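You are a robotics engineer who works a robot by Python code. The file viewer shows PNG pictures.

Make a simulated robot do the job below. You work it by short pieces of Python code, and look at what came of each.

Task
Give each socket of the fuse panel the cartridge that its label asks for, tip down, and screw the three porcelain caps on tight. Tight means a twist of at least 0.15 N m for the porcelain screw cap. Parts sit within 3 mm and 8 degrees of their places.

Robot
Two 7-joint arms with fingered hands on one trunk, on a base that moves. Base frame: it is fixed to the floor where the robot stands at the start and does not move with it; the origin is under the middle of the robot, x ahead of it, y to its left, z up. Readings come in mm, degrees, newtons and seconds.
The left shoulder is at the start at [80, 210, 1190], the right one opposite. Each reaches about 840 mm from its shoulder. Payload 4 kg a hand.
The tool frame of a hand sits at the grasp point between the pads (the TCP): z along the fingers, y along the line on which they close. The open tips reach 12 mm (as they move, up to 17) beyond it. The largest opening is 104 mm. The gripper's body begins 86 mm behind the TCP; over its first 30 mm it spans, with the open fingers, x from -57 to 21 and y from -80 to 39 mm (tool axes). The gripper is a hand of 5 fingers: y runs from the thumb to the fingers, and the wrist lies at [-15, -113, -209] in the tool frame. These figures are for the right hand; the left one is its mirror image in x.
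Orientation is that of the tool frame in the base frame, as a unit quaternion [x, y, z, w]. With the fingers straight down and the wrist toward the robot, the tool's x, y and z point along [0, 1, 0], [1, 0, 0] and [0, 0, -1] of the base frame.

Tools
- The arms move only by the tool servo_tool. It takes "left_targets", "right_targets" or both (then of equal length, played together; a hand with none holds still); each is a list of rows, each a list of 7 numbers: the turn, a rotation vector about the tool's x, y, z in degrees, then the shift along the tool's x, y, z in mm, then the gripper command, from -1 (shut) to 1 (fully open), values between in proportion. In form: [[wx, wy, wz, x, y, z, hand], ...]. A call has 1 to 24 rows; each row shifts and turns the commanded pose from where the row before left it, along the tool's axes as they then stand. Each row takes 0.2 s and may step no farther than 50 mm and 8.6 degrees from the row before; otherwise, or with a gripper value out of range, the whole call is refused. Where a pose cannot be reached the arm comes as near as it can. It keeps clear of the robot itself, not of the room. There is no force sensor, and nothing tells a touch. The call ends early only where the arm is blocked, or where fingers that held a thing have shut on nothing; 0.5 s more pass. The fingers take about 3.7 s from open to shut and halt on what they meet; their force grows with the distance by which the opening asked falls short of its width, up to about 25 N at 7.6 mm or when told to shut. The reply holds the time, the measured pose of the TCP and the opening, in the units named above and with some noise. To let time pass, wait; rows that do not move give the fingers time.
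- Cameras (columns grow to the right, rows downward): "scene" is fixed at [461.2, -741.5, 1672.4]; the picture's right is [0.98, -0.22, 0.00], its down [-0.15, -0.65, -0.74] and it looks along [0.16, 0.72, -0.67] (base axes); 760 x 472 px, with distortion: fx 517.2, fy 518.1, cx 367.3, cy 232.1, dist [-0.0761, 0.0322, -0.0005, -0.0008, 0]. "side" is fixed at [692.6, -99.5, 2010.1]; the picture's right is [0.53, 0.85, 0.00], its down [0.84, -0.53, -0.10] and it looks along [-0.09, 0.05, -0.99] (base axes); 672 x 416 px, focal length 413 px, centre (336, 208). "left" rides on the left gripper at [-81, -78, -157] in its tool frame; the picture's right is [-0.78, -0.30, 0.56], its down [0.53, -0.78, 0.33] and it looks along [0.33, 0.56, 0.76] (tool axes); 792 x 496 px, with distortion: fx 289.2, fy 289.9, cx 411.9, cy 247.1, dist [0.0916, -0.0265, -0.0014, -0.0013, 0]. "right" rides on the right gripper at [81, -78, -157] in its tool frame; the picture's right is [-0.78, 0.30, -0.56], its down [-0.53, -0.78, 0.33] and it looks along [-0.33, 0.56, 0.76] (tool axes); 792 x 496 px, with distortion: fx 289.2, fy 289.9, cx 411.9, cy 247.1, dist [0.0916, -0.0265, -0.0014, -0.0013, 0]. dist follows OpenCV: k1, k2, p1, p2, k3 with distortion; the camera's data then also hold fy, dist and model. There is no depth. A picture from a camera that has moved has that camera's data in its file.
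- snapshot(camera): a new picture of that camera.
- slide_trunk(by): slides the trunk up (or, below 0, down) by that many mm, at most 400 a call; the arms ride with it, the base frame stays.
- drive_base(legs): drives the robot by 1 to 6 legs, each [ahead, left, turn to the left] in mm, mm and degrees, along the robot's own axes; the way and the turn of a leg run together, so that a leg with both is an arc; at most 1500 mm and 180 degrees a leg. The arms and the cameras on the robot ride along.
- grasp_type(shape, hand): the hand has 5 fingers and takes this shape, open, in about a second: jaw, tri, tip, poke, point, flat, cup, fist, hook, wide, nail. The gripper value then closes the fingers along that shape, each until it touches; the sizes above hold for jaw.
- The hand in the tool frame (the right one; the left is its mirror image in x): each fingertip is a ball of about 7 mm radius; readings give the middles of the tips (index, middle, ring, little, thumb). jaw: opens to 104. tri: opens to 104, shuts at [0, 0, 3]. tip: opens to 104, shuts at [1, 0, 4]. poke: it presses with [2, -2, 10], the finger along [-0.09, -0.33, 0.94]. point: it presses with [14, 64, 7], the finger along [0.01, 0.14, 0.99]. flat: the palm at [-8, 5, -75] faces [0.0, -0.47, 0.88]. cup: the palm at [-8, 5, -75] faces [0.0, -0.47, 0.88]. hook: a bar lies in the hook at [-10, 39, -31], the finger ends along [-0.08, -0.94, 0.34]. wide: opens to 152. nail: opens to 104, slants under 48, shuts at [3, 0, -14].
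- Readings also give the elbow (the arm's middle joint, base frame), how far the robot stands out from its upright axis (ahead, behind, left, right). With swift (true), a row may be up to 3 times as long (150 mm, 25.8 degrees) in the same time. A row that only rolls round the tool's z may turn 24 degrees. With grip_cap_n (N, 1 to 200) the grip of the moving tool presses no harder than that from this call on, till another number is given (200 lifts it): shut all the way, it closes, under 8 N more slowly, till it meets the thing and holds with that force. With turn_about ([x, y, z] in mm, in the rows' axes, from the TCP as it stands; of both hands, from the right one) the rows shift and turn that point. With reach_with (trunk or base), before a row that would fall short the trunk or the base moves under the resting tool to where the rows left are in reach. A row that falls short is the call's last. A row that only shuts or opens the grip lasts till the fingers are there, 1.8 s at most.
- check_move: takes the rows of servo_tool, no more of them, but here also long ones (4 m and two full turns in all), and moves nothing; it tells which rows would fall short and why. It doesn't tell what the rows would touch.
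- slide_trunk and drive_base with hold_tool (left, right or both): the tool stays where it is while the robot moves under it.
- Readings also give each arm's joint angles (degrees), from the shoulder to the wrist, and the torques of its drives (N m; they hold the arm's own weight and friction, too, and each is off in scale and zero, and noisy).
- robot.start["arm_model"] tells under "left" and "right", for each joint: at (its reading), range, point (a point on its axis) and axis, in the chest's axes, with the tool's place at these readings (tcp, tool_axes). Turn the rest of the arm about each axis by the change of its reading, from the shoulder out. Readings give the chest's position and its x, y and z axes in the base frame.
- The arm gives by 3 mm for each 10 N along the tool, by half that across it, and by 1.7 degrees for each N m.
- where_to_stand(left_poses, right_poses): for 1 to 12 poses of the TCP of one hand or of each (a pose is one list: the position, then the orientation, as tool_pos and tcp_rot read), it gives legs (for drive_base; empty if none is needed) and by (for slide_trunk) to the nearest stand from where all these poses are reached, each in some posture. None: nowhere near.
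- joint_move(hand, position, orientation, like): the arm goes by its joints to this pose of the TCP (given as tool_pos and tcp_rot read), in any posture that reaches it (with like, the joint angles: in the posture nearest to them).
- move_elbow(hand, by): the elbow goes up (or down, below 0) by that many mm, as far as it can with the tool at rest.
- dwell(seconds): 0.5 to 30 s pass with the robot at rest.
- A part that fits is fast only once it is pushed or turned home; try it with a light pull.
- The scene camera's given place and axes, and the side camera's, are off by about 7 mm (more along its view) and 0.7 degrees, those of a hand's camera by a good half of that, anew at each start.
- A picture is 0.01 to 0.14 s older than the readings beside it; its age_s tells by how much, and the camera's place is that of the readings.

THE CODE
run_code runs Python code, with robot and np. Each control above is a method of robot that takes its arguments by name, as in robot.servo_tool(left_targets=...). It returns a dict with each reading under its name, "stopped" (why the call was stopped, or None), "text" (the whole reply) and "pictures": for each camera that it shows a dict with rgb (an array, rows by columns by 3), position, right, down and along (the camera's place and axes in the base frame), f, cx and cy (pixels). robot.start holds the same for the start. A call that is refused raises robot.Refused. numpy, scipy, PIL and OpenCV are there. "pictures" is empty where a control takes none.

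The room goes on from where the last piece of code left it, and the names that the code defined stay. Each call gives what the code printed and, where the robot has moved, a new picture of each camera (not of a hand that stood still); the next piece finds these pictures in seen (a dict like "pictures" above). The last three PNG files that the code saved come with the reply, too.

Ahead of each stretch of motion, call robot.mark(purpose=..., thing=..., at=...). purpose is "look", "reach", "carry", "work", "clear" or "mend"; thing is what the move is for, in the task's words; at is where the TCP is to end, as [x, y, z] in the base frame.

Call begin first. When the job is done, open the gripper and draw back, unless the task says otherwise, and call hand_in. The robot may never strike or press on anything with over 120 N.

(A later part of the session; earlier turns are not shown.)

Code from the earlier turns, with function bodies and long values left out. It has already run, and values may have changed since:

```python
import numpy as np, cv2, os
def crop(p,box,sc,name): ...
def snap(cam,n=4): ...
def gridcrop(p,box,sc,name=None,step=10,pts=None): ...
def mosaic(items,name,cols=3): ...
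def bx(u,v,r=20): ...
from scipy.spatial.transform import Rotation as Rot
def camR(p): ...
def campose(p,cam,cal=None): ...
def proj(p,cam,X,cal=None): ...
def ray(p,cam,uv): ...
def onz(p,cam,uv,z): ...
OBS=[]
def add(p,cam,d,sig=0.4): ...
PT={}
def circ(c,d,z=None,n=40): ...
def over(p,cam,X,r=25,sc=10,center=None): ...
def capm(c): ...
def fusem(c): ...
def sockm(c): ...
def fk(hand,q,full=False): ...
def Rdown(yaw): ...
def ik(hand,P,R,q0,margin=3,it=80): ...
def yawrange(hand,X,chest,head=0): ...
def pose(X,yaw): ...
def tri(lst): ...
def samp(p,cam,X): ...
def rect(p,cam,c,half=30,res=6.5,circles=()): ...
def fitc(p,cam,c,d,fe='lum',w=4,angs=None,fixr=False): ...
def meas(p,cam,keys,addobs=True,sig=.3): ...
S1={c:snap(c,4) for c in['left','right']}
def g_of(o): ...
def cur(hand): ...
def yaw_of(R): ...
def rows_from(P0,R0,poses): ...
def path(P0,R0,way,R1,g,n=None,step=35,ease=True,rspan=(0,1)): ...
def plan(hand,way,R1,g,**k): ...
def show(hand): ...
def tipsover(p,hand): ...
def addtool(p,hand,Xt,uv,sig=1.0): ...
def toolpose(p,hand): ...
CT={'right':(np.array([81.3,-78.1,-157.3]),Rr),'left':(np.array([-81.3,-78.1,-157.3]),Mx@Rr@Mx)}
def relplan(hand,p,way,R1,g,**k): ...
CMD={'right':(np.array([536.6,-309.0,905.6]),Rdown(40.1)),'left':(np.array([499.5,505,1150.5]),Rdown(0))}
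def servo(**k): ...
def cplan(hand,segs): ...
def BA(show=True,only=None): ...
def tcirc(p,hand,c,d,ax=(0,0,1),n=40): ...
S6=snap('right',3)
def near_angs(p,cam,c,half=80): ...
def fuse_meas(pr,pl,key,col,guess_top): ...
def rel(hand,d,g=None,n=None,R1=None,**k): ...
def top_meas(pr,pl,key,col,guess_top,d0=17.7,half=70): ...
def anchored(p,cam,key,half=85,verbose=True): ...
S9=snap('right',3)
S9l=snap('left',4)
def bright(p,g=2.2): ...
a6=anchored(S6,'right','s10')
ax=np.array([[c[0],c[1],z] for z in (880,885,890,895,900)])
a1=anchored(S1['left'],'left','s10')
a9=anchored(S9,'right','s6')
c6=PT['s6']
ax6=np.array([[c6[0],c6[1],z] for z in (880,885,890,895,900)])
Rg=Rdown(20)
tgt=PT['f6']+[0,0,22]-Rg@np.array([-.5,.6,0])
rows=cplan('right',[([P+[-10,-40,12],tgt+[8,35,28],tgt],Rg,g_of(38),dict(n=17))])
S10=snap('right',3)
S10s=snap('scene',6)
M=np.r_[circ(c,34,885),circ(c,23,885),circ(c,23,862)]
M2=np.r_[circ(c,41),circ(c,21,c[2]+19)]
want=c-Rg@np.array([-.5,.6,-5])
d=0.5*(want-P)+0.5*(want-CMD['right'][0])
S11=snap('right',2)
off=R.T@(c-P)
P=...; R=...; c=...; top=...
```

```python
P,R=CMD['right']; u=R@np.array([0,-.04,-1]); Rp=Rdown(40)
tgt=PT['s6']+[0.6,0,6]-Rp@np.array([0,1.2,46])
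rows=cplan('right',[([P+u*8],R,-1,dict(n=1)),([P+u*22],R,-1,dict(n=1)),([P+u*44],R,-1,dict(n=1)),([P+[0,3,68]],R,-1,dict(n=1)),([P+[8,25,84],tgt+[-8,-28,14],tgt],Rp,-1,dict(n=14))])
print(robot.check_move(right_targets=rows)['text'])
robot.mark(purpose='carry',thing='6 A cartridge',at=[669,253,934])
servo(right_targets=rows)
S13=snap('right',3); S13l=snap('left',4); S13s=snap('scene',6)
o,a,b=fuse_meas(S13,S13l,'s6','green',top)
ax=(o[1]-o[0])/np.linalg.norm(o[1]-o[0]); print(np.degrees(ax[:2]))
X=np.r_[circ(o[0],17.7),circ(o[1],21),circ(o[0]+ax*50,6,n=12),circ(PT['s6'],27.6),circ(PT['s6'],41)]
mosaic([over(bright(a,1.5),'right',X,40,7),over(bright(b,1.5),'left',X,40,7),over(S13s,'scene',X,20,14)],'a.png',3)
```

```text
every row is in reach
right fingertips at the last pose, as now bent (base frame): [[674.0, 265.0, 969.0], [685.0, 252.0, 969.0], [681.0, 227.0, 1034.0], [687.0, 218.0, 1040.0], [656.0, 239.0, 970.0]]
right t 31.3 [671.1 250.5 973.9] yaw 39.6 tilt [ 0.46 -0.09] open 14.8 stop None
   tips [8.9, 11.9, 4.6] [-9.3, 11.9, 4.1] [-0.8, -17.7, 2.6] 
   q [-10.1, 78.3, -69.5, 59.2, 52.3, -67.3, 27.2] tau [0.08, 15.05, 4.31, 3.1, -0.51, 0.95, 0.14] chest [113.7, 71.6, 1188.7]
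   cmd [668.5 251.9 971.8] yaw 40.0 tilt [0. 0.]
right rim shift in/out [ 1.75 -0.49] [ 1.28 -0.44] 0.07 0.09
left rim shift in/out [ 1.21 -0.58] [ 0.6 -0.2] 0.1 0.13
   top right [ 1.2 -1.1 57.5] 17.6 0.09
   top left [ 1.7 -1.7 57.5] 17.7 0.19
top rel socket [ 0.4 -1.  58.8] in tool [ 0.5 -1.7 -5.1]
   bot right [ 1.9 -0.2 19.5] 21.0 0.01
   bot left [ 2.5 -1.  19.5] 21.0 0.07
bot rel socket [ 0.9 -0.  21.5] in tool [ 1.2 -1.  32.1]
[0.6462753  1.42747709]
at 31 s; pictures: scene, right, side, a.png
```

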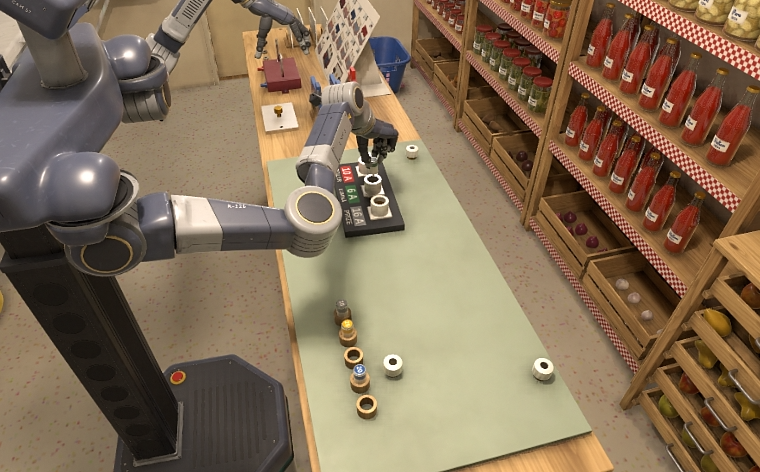

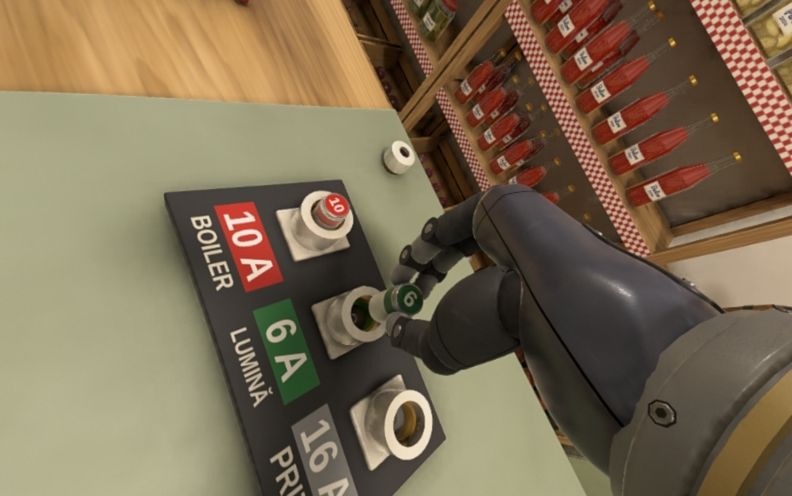

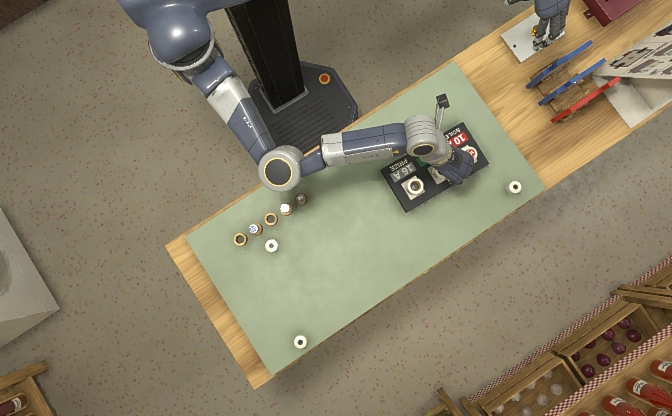

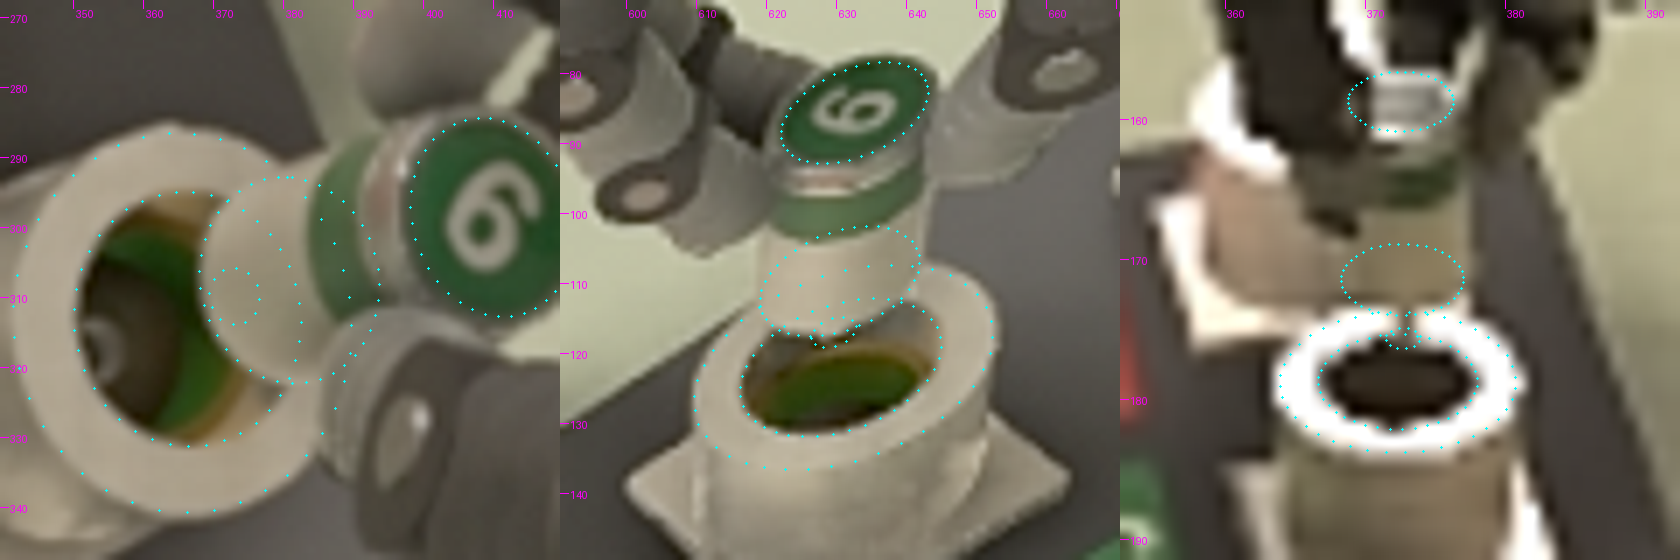

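```python
top=np.array([.5,-1.7,-5.1])
def straighten(hand,ax,frac=1):
    v=np.cross(ax,[0,0,-1]); return Rot.from_rotvec(v*frac).as_matrix()@CMD[hand][1]
servo(right_targets=rel('right',[-1.0,0.7,-29.5],n=4,R1=straighten('right',ax,.8)))
S14=snap('right',3); S14l=snap('left',4)
X=top_meas(S14,S14l,'s6','green',top)
```

```text
right t 32.7 [670.4 253.3 943.7] yaw 39.6 tilt [-0.34 -0.98] open 15.7 stop None
   tips [9.3, 11.5, 3.6] [-9.3, 11.9, 4.1] [-1.4, -18.0, 2.2] 
   q [-10.9, 76.1, -71.7, 57.4, 51.8, -64.8, 27.5] tau [-0.35, 15.97, 4.92, 3.05, -0.37, 0.85, 0.09] chest [114.5, 70.2, 1189.6]
   cmd [667.5 252.6 942.3] yaw 40.0 tilt [-0.52 -1.14]
right rim shift in/out [2.11 0.9 ] [1.88 0.93] 0.07 0.1
left rim shift in/out [ 0.65 -0.18] [-1.34  2.12] 0.18 0.24
   right [-2.5 -0.3 29.8] 17.4 0.09
   left [-2.   0.2 29.8] 17.5 0.1
top rel socket [-1.2 -0.5 28.3] in tool [-0.7 -1.1 -3.6]
at 33 s; pictures: scene, right, side, a.png
```

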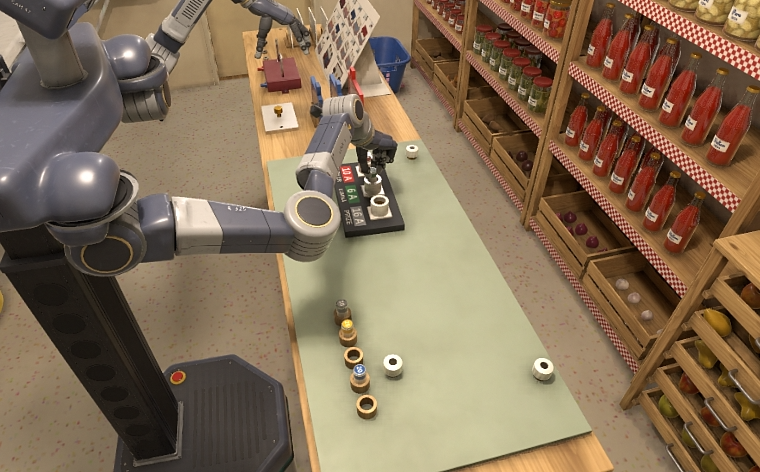

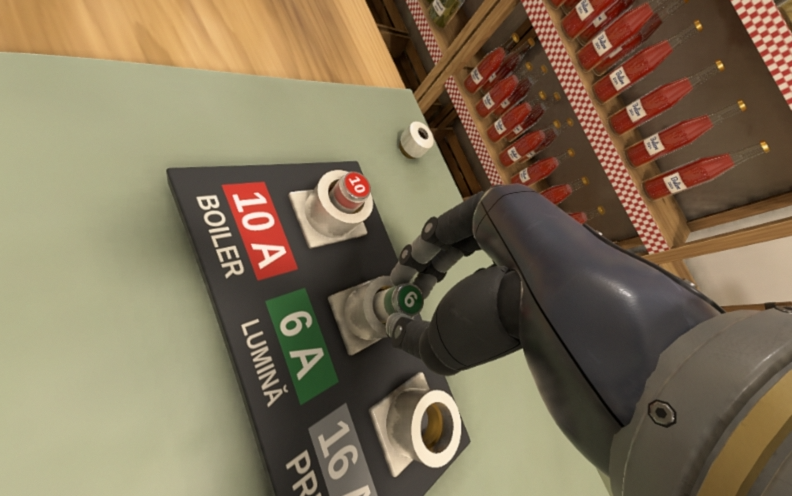

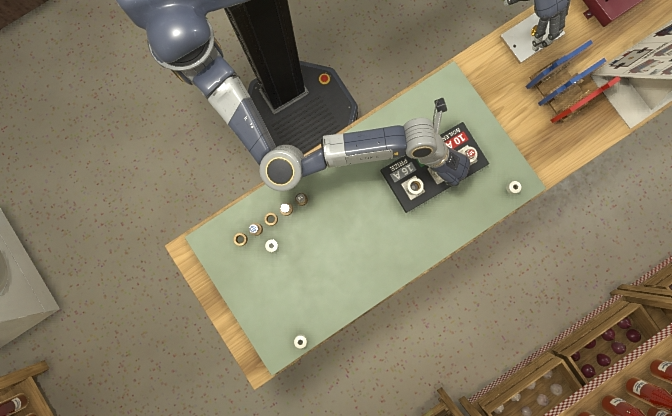

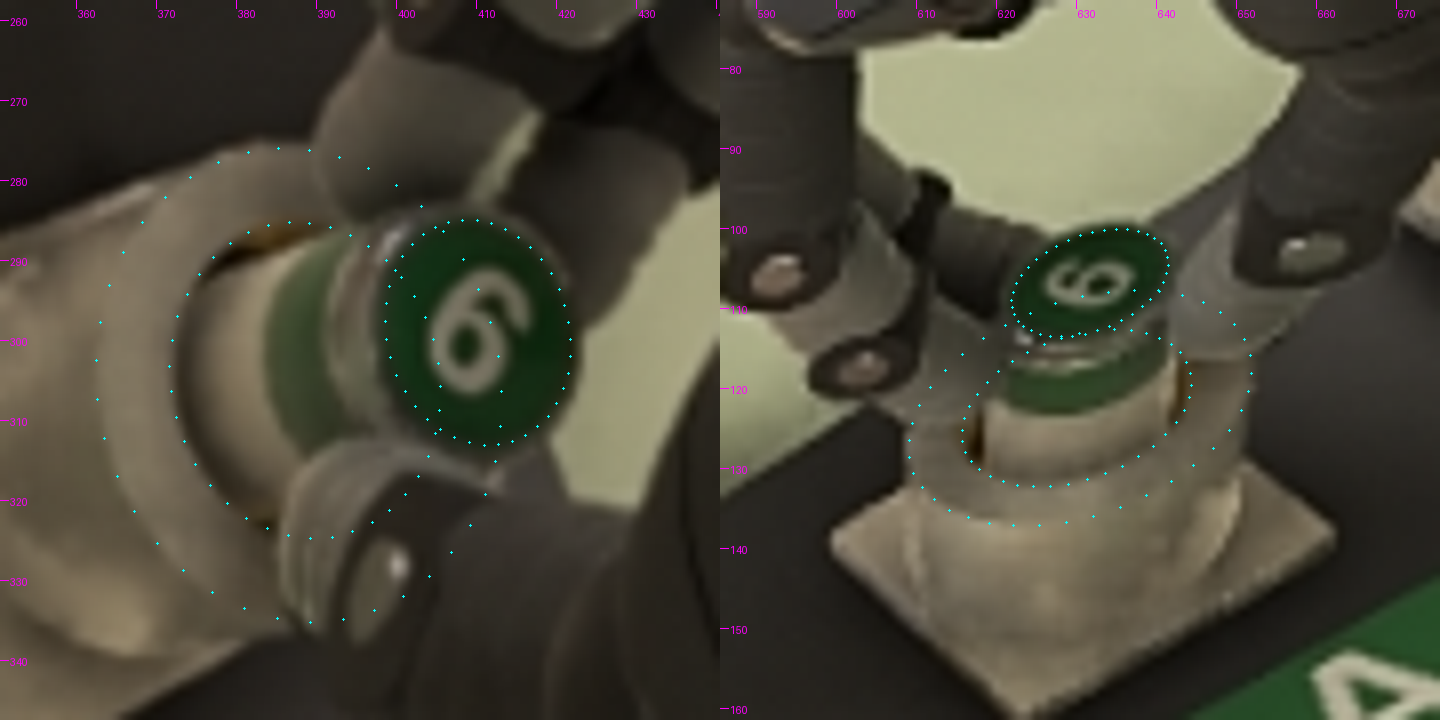

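```python
P,R=CMD['right']
servo(right_targets=cplan('right',[([P+[1.5,0.3,-2]],R,-1,dict(n=1)),([P+[1.5,0.3,-9.5]],R,-1,dict(n=3,ease=False))]))
S15=snap('right',3); S15l=snap('left',4)
X=top_meas(S15,S15l,'s6','green',top)
```

```text
right t 33.8 [670.6 252.1 934.1] yaw 39.6 tilt [-0.34 -0.98] open 14.9 stop None
   tips [9.3, 11.5, 3.6] [-9.3, 11.9, 4.1] [-0.4, -17.8, 3.0] 
   q [-10.8, 75.0, -71.9, 57.0, 51.1, -63.7, 27.3] tau [-0.91, 14.73, 4.21, 2.63, -0.48, 0.81, 0.13] chest [114.4, 70.1, 1189.7]
   cmd [669.  252.9 932.8] yaw 40.0 tilt [-0.52 -1.14]
right rim shift in/out [ 1.47 -1.18] [ 1.23 -1.  ] 0.01 0.1
left rim shift in/out [ 0.89 -0.03] [-2.1   1.76] 0.17 0.16
   right [-1.1 -1.8 19.7] 17.5 0.06
   left [-1.  -1.4 19.7] 17.4 0.1
top rel socket [-0.3 -1.9 18.5] in tool [-0.1 -1.6 -3.9]
at 34 s; pictures: scene, right, side, a.png
```

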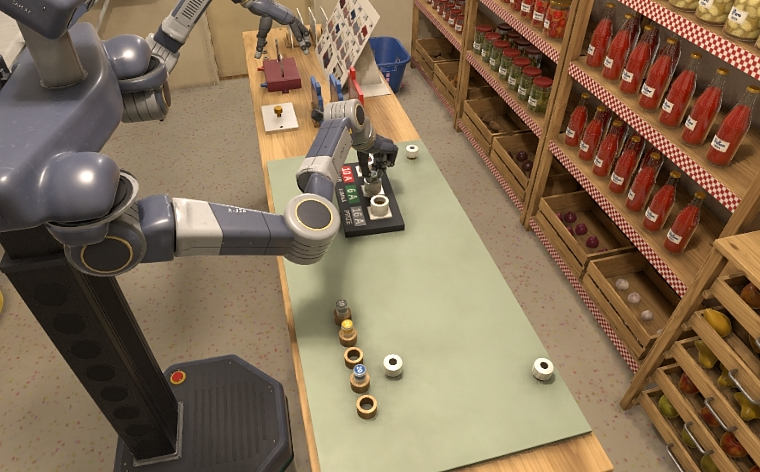

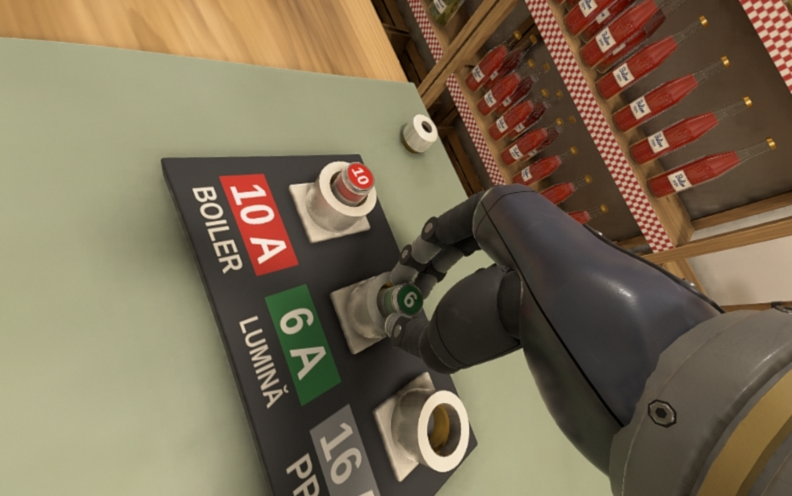

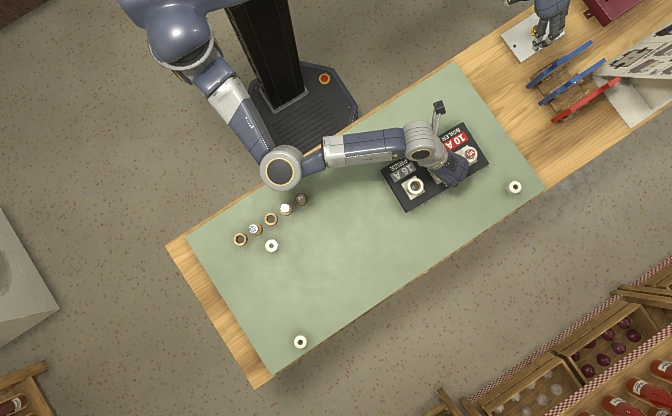

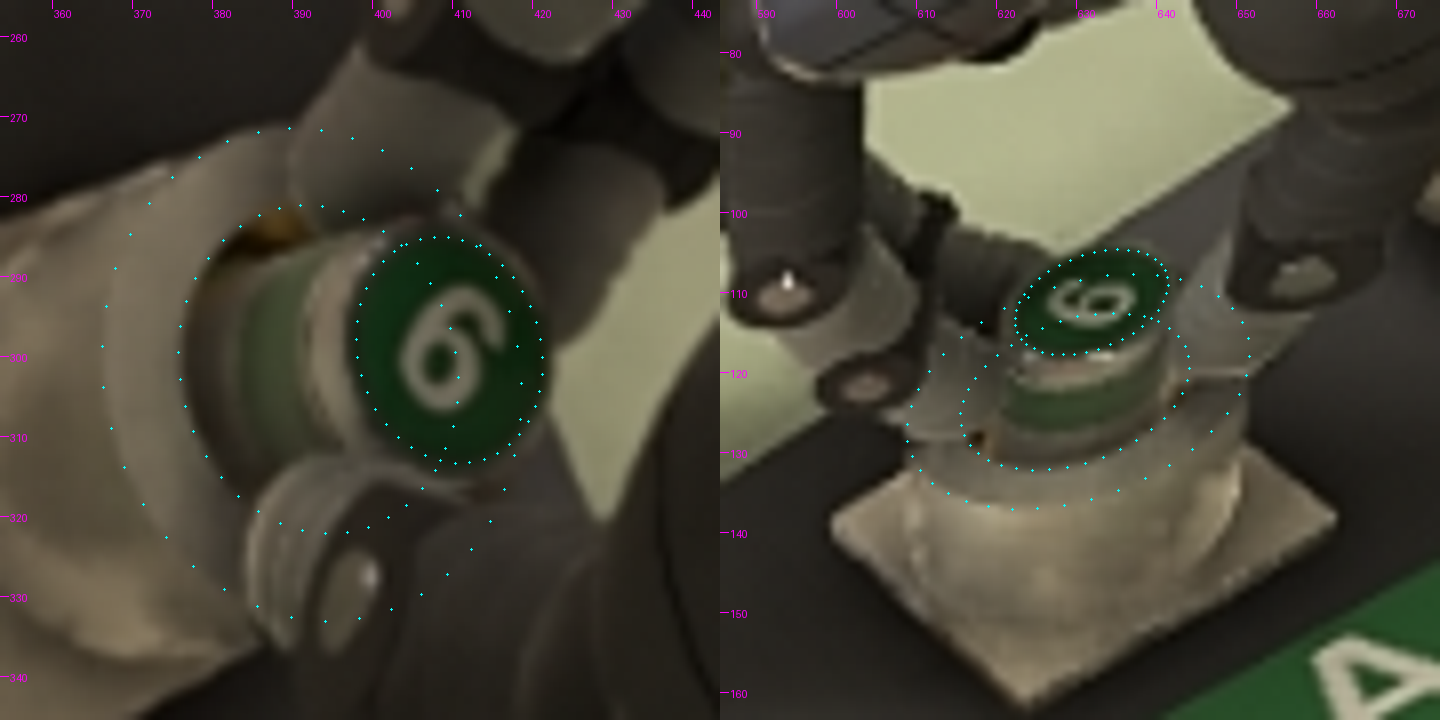

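```python
robot.mark(purpose='clear',thing='6 A cartridge',at=[669,253,960])
servo(right_targets=[[0,0,0,0,0,0,g_of(38)]],quiet=True)
Rg=Rdown(32)
tgt=PT['f16']+[0,0,22]-Rg@np.array([-.3,-.6,0])
P,R=CMD['right']
rows=cplan('right',[([P+[0,0,12]],R,g_of(38),dict(n=1)),([P+[0,0,32]],R,g_of(38),dict(n=1)),([P+[-10,-28,45],tgt+[10,30,25],tgt],Rg,g_of(38),dict(n=12))])
print(robot.check_move(right_targets=rows)['text'])
robot.mark(purpose='reach',thing='16 A cartridge',at=[528,-109,907])
servo(right_targets=rows)
S16=snap('right',3); S16s=snap('scene',6); S16l=snap('left',4)
print(toolpose(S16,'right')[0])
c=PT['f16']; M=np.r_[circ(c,34,885),circ(c,17.7),circ(c,34,862)]
M2=np.concatenate([np.r_[circ(PT[k],41),circ(PT[k],21,PT[k][2]+19)] for k in('s10','s6')])
mosaic([over(bright(S16,1.5),'right',M,35,10),over(S16s,'scene',M2,25,14)],'a.png',2)
```

```text
every row is in reach
right fingertips at the last pose, as now bent (base frame): [[545.0, -88.0, 931.0], [555.0, -102.0, 932.0], [536.0, -133.0, 991.0], [541.0, -144.0, 998.0], [505.0, -123.0, 932.0]]
right t 38.8 [ 526.3 -107.3  936.6] yaw 31.9 tilt [0.21 0.14] open 37.3 stop None
   tips [9.1, 24.9, 4.0] [-7.6, 25.1, 3.8] [0.0, -27.1, 2.6] 
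   q [71.6, 57.6, -83.4, 122.9, 56.8, -75.3, 11.9] tau [-0.88, 8.0, 4.36, 2.63, -0.13, 0.85, 0.11] chest [113.1, 69.4, 1189.0]
   cmd [ 528.1 -108.3  934.1] yaw 32.0 tilt [0. 0.]
[ 527.77498761 -106.93875625  938.77607559]
at 39 s; pictures: scene, right, side, a.png
```

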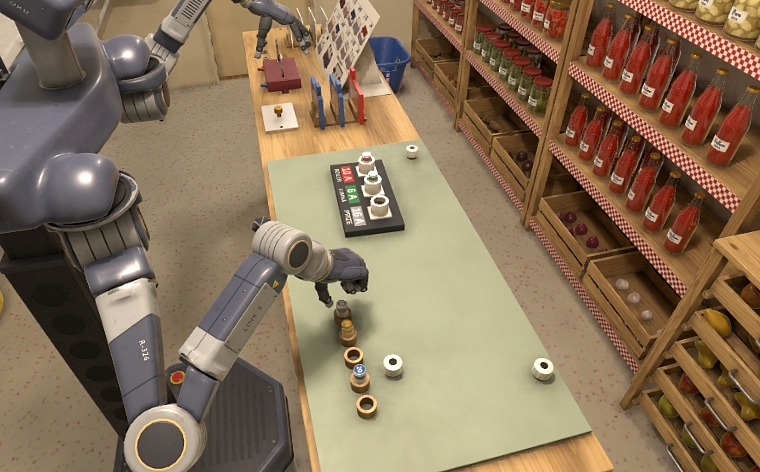

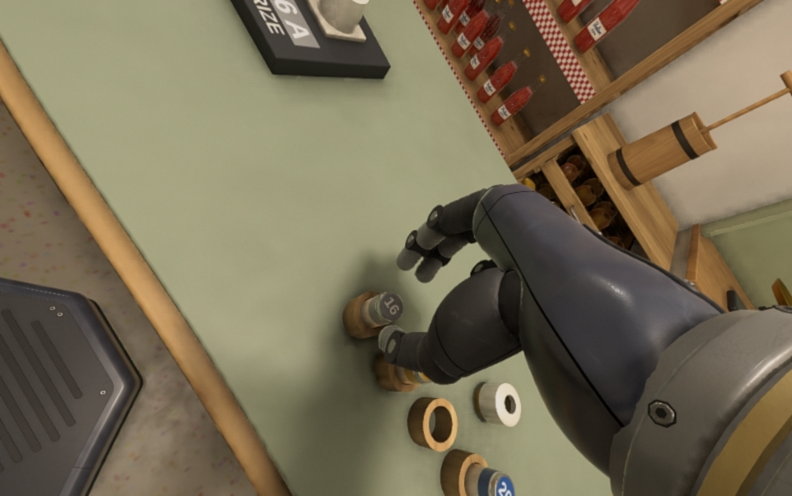

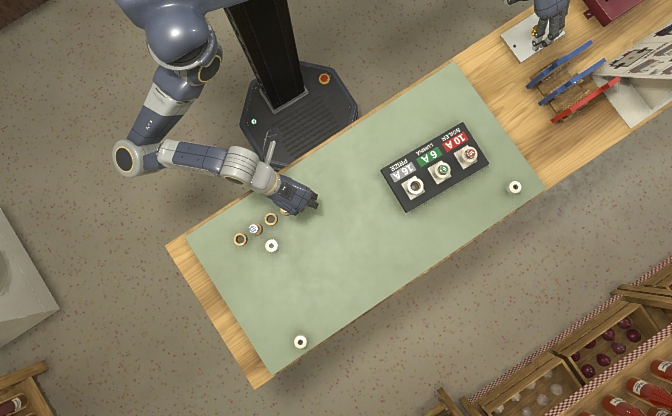

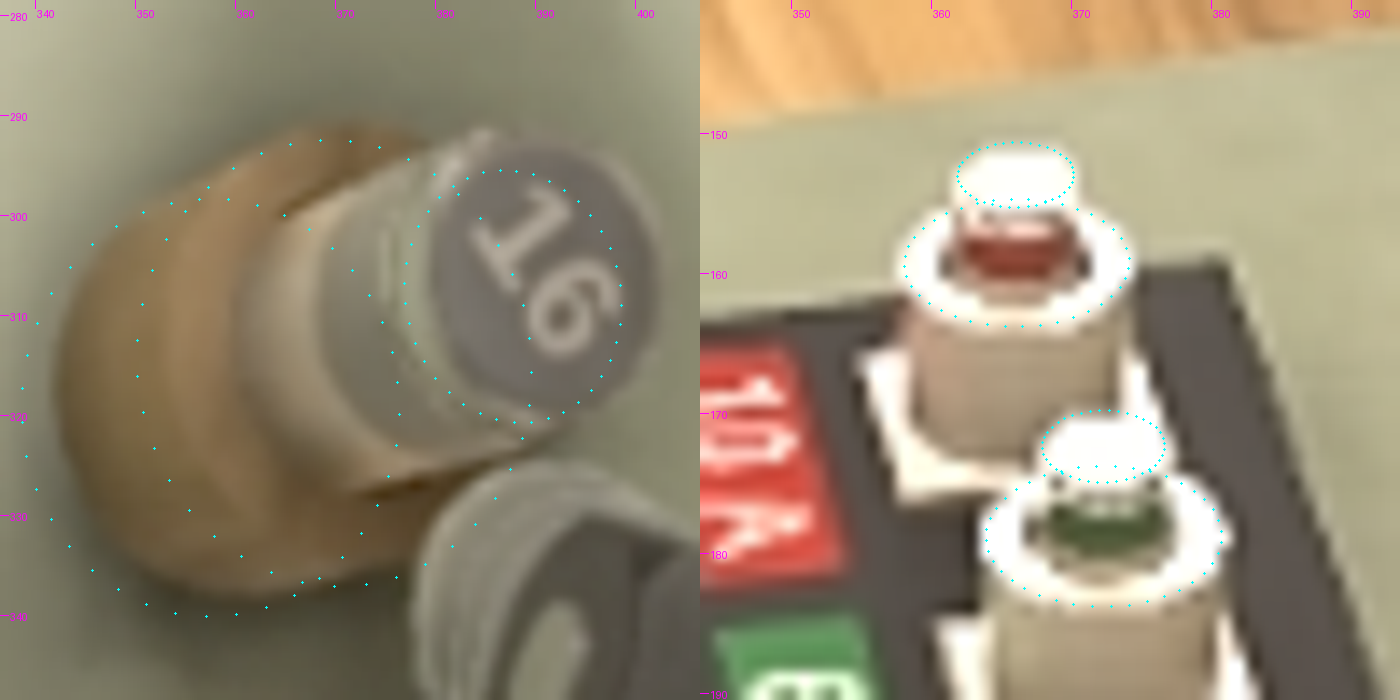

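```python
def fused(p,hand,w=.5):
    P,R=toolpose(p,hand); P2,R2=cur(hand); Rm=Rot.from_matrix([R,R2]).mean(weights=[1-w,w]).as_matrix(); Pm=P*(1-w)+P2*w
    q=dict(p); q['position']=Pm+Rm@CT[hand][0]; M=Rm@CT[hand][1]; q['right'],q['down'],q['along']=M.T; return q
F=fused(S16,'right',.7)
c,dd,e=fitc(F,'right',PT['f16']+[1,0,0],17.7,'lum',w=2.5,fixr=True); P,R=toolpose(F,'right'); print(P,c,e,fitc(F,'right',PT['cA'],14,'lum')[0]-PT['cA'])
want=c-Rg@np.array([-.3,-.6,-5])
d=0.6*(want-P)+0.4*(want-CMD['right'][0]-[-.8,-.3,2]); print(d)
servo(right_targets=rel('right',d,n=3))
S17=fused(snap('right',2),'right'); P,R=toolpose(S17,'right'); c,dd,e=fitc(S17,'right',c,17.7,'lum',w=2.5,fixr=True); off=R.T@(c-P); print(P,c,e,'in tool',off)
i1=over(bright(S17,1.5),'right',circ(c,17.7),45,7); ims=[i1]
if np.hypot(off[0]+.3,off[1]+.6)<2:
    servo(right_targets=[[0,0,0,0,0,0,-1]],grip_cap_n=10)
    S18=fused(snap('right',3),'right'); P,R=toolpose(S18,'right'); c,dd,e=fitc(S18,'right',c,17.7,'lum',w=2.5,fixr=True); top=R.T@(c-P); print(P,c,dd,e,'in tool',top)
    ims.append(over(bright(S18,1.5),'right',circ(c,17.7),45,7))
mosaic(ims,'a.png',2)
```

```text
[ 526.74249628 -107.19162688  937.25282268] [ 529.14767892 -109.45465905  912.10772042] 0.30591700206026806 [ 0.94606675 -0.67097526  0.        ]
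[  2.51632767  -1.13344512 -29.68706135]
right t 39.9 [ 532.1 -110.2  906.6] yaw 31.8 tilt [0.16 0.04] open 37.3 stop None
   tips [9.1, 24.9, 4.0] [-7.6, 25.1, 3.8] [0.0, -27.1, 2.6] 
   q [74.3, 53.8, -88.9, 120.6, 52.5, -71.5, 8.7] tau [-0.47, 6.86, 4.2, 4.16, -0.22, 0.9, 0.14] chest [113.3, 69.6, 1189.0]
   cmd [ 530.7 -109.4  904.4] yaw 32.0 tilt [0. 0.]
[ 531.46443633 -109.89646882  906.40588512] [ 528.36432233 -109.12830812  912.10772042] 0.1584311595916983 in tool [ 2.28848049 -2.20654406 -5.71014219]
at 40 s; pictures: scene, right, side, a.png
```

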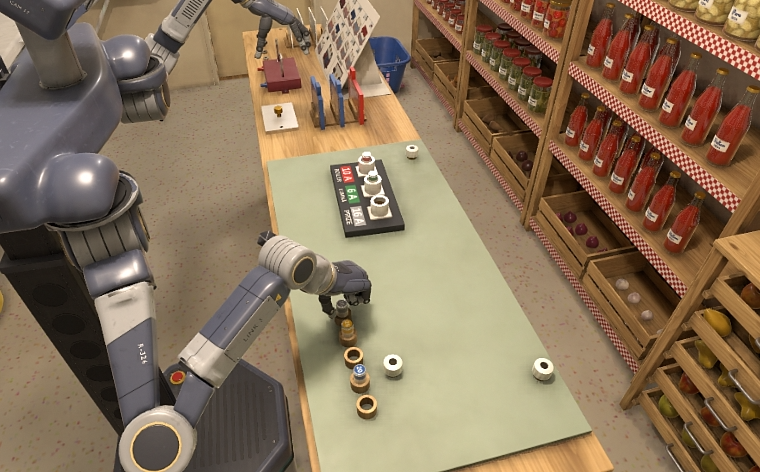

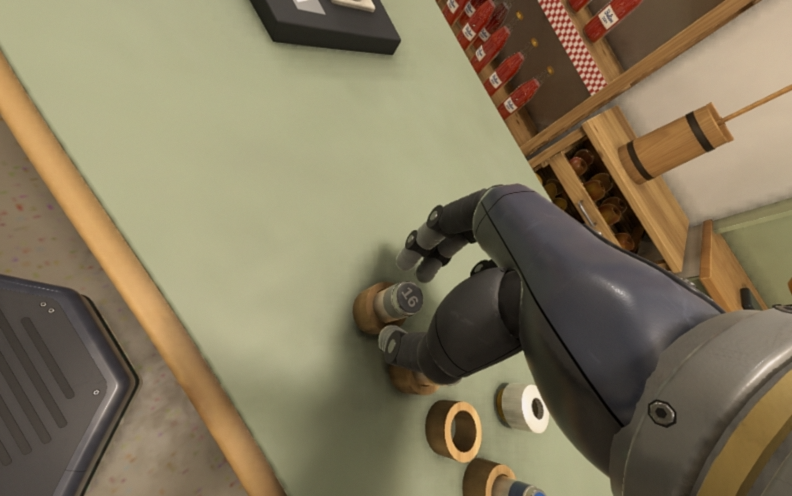

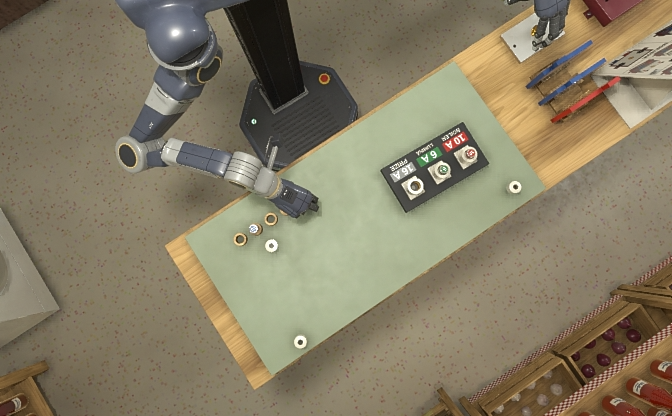

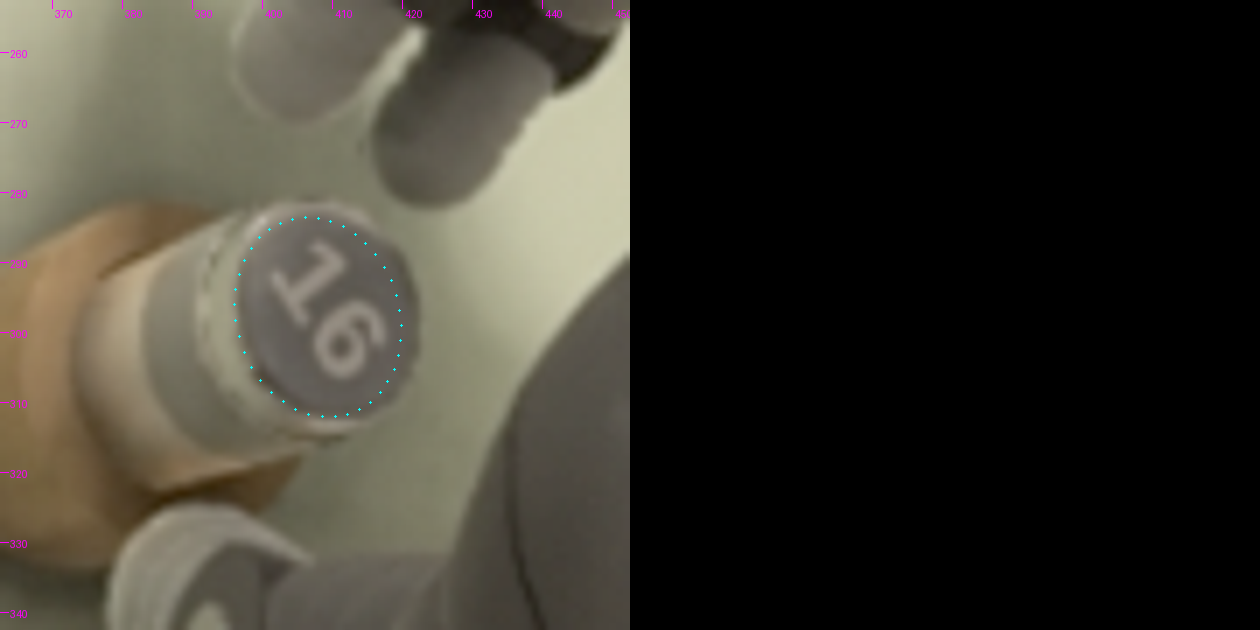

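```python
servo(right_targets=[[0,0,0,1.4,-.8,0,g_of(32)],[0,0,0,0,0,0,-1]],grip_cap_n=10)
S18=fused(snap('right',3),'right'); P,R=toolpose(S18,'right'); c,dd,e=fitc(S18,'right',c,17.7,'lum',w=2.5,fixr=True); top=R.T@(c-P); print(P,c,dd,e,'in tool',top)
over(bright(S18,1.5),'right',circ(c,17.7),55,7).save('a.png')
```

```text
right t 41.8 [ 529.5 -109.4  904.6] yaw 31.8 tilt [0.16 0.04] open 15.9 stop None
   tips [9.3, 13.6, 3.4] [-9.2, 13.5, 4.3] [-0.2, -16.0, 3.5] 
   q [74.5, 53.6, -89.2, 120.7, 52.2, -71.5, 8.8] tau [-0.37, 6.8, 4.08, 3.73, -0.19, 0.95, 0.09] chest [113.3, 69.6, 1189.0]
   cmd [ 529.2 -108.7  904.4] yaw 32.0 tilt [0. 0.]
[ 529.88213587 -108.8473366   904.93344846] [ 529.87509618 -108.40108365  912.10772042] 17.702880285021845 0.17885134274301046 in tool [ 0.38191165  0.25383944 -7.17349834]
at 42 s; pictures: scene, right, side, a.png
```

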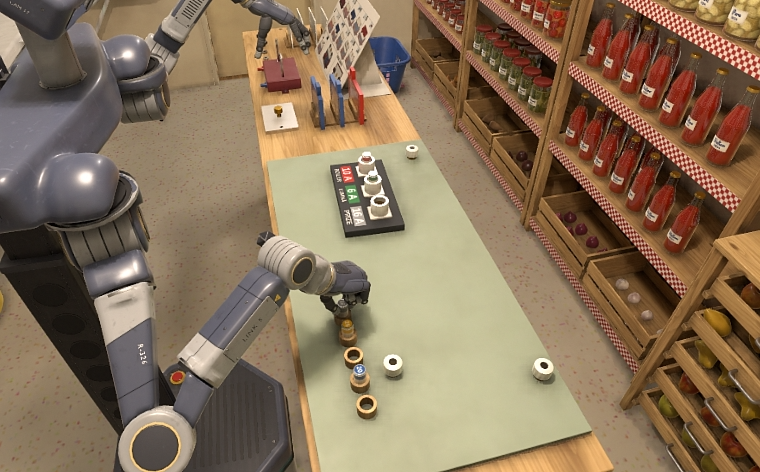

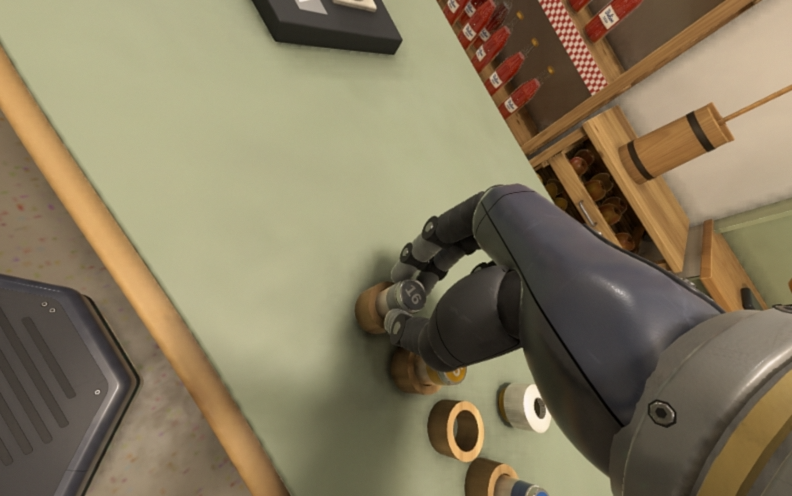

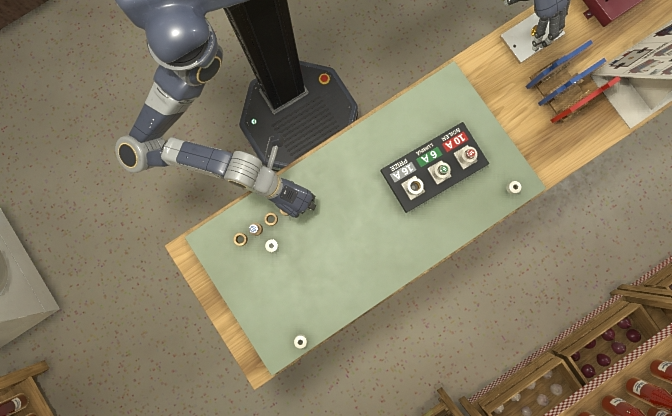

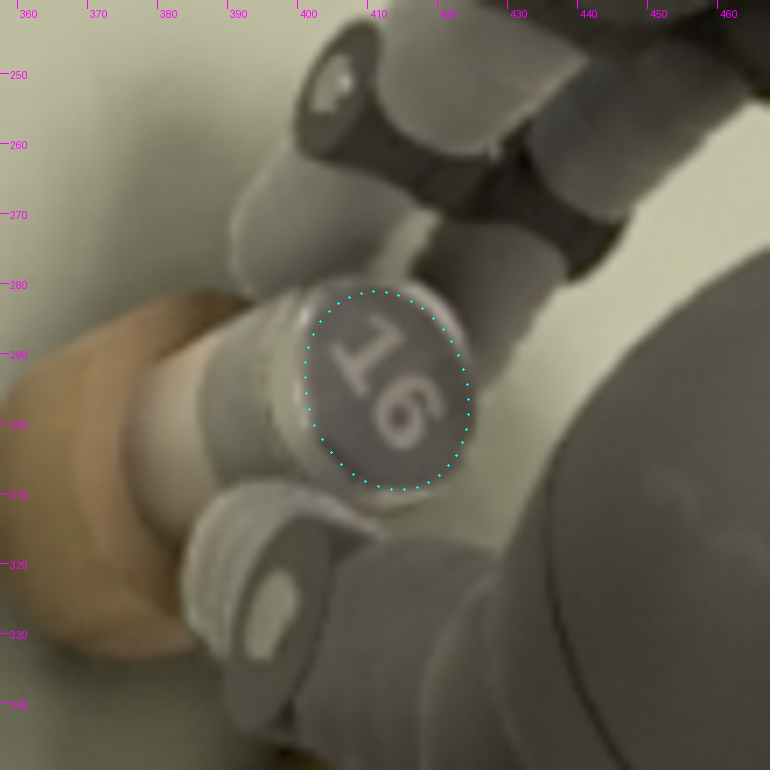

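```python
P,R=CMD['right']; u=np.array([0,0,1.]); Rp=Rdown(35)
tgt=PT['s16']+[-0.3,0.3,6]-Rp@np.array([0.3,0,43])
rows=cplan('right',[([P+u*8],R,-1,dict(n=1)),([P+u*22],R,-1,dict(n=1)),([P+u*44],R,-1,dict(n=1)),([P+[1,3,66]],R,-1,dict(n=1)),([P+[12,25,80],tgt+[-12,-26,12],tgt],Rp,-1,dict(n=10))])
print(robot.check_move(right_targets=rows)['text'])
robot.mark(purpose='carry',thing='16 A cartridge',at=[666,168,932])
servo(right_targets=rows)
S19=fused(snap('right',3),'right'); S19l=snap('left',4); S19s=snap('scene',6)
o,a,b=fuse_meas(S19,S19l,'s16','lum',top)
ax=(o[1]-o[0])/np.linalg.norm(o[1]-o[0]); print(np.degrees(ax[:2]))
X=np.r_[circ(o[0],17.7),circ(o[1],21),circ(o[0]+ax*50,10,n=12),circ(PT['s16'],27.6),circ(PT['s16'],41)]
mosaic([over(bright(a,1.5),'right',X,40,7),over(bright(b,1.5),'left',X,40,7),over(S19s,'scene',X,20,14)],'a.png',3)
```

```text
every row is in reach
right fingertips at the last pose, as now bent (base frame): [[674.0, 182.0, 967.0], [684.0, 167.0, 967.0], [675.0, 142.0, 1031.0], [682.0, 133.0, 1037.0], [654.0, 157.0, 968.0]]
right t 45.3 [667.4 167.2 971.4] yaw 35.0 tilt [ 0.2  -0.11] open 15.2 stop None
   tips [9.3, 13.6, 3.4] [-9.0, 13.4, 3.6] [-0.2, -16.0, 3.5] 
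   q [4.8, 75.5, -72.2, 75.1, 51.6, -70.8, 32.0] tau [-0.04, 13.56, 5.13, 2.84, -0.52, 0.94, 0.13] chest [113.6, 70.5, 1190.7]
   cmd [666.1 167.6 968.8] yaw 35.0 tilt [-0.  0.]
right rim shift in/out [ 0.43 -0.4 ] [-0.   -0.56] 0.08 0.11
left rim shift in/out [-0.3   0.37] [-0.83  0.9 ] 0.09 0.09
   top right [ 0.6  0.3 59.1] 19.0 0.12
   top left [ 1.3  0.4 59.1] 19.9 0.08
top rel socket [ 1.3  0.2 58.7] in tool [-0.4  0.1 -6.8]
   bot right [ 0.5  1.1 21.1] 21.0 0.08
   bot left [ 1.2  0.6 21.1] 21.0 0.14
bot rel socket [ 0.3  1.3 22. ] in tool [ 1.2 -0.2 29.9]
[-1.52146665  1.63458592]
at 45 s; pictures: scene, right, side, a.png
```

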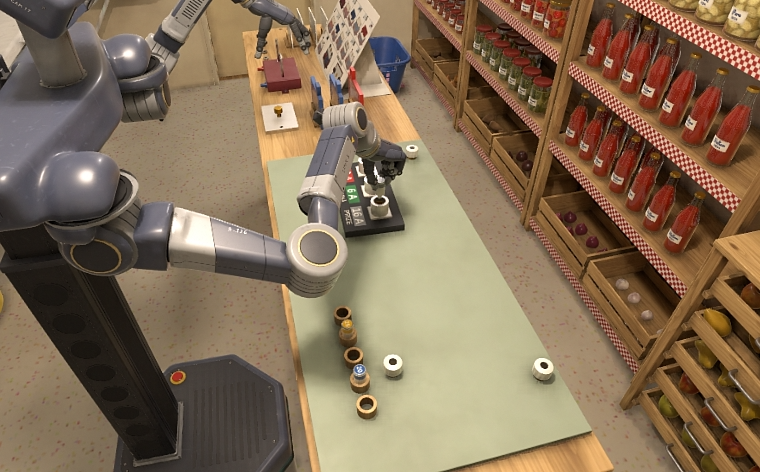

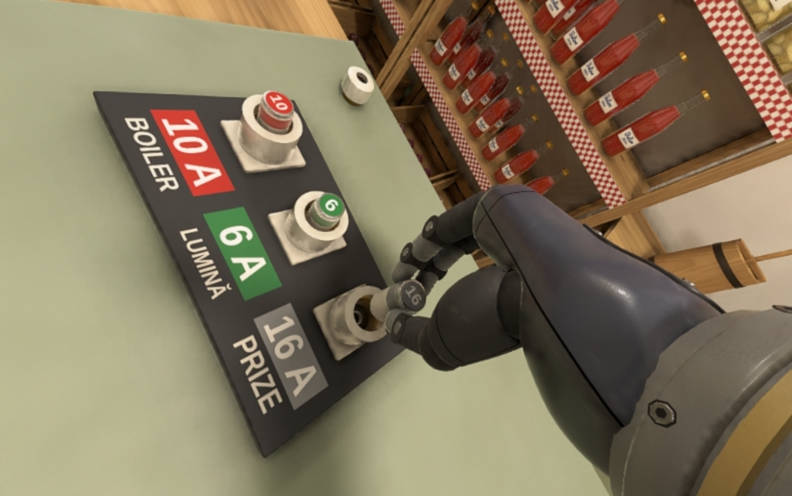

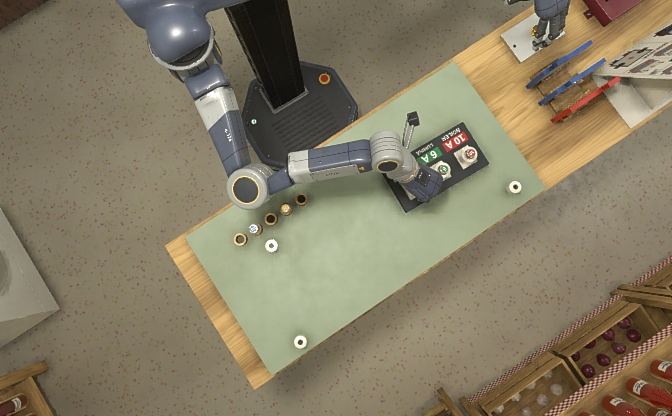

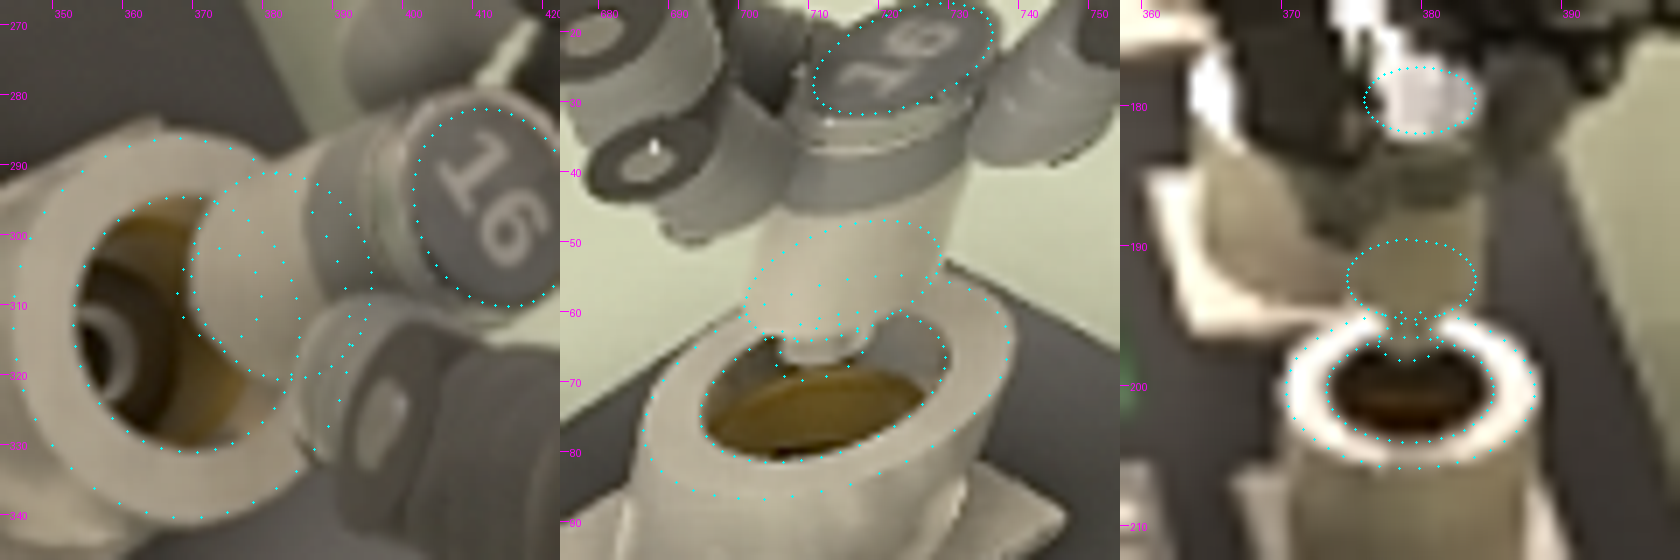

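```python
top=np.array([0,.1,-7])
servo(right_targets=rel('right',[-0.6,-0.3,-29.5],n=4,R1=straighten('right',np.array([0,.02,-1.]),.7)))
S20=fused(snap('right',3),'right'); S20l=snap('left',4)
X=top_meas(S20,S20l,'s16','lum',top)
a=anchored(S20,'right','s16',70); P,R=toolpose(a,'right'); print('bottom',(P+R@[.7,0.2,31]-PT['s16']).round(1),'top',(P+R@top-PT['s16']).round(1))
```

```text
right t 46.7 [668.6 165.9 941.4] yaw 35.0 tilt [ 0.4  -0.72] open 15.2 stop None
   tips [9.3, 13.6, 3.4] [-9.0, 13.4, 3.6] [-0.2, -16.0, 3.5] 
   q [4.8, 72.3, -74.0, 74.6, 48.5, -68.5, 32.3] tau [-0.68, 14.4, 5.5, 3.14, -0.5, 0.74, 0.13] chest [113.7, 70.7, 1190.7]
   cmd [665.5 167.3 939.3] yaw 35.0 tilt [ 0.  -0.8]
right rim shift in/out [1.46 0.19] [1.15 0.42] 0.08 0.1
left rim shift in/out [1.43 0.5 ] [0.31 3.02] 0.17 0.23
   right [ 0.5 -0.9 29.5] 18.8 0.14
   left [ 0.6  0.1 29.5] 20.0 0.09
top rel socket [ 1.9 -1.2 27.6] in tool [-1.1  0.8 -5.1]
right rim shift in/out [1.46 0.19] [1.15 0.42] 0.08 0.1
bottom [ 0.7 -0.5 -8.5] top [ 0.7 -0.6 29.5]
at 47 s; pictures: scene, right, side, a.png
```

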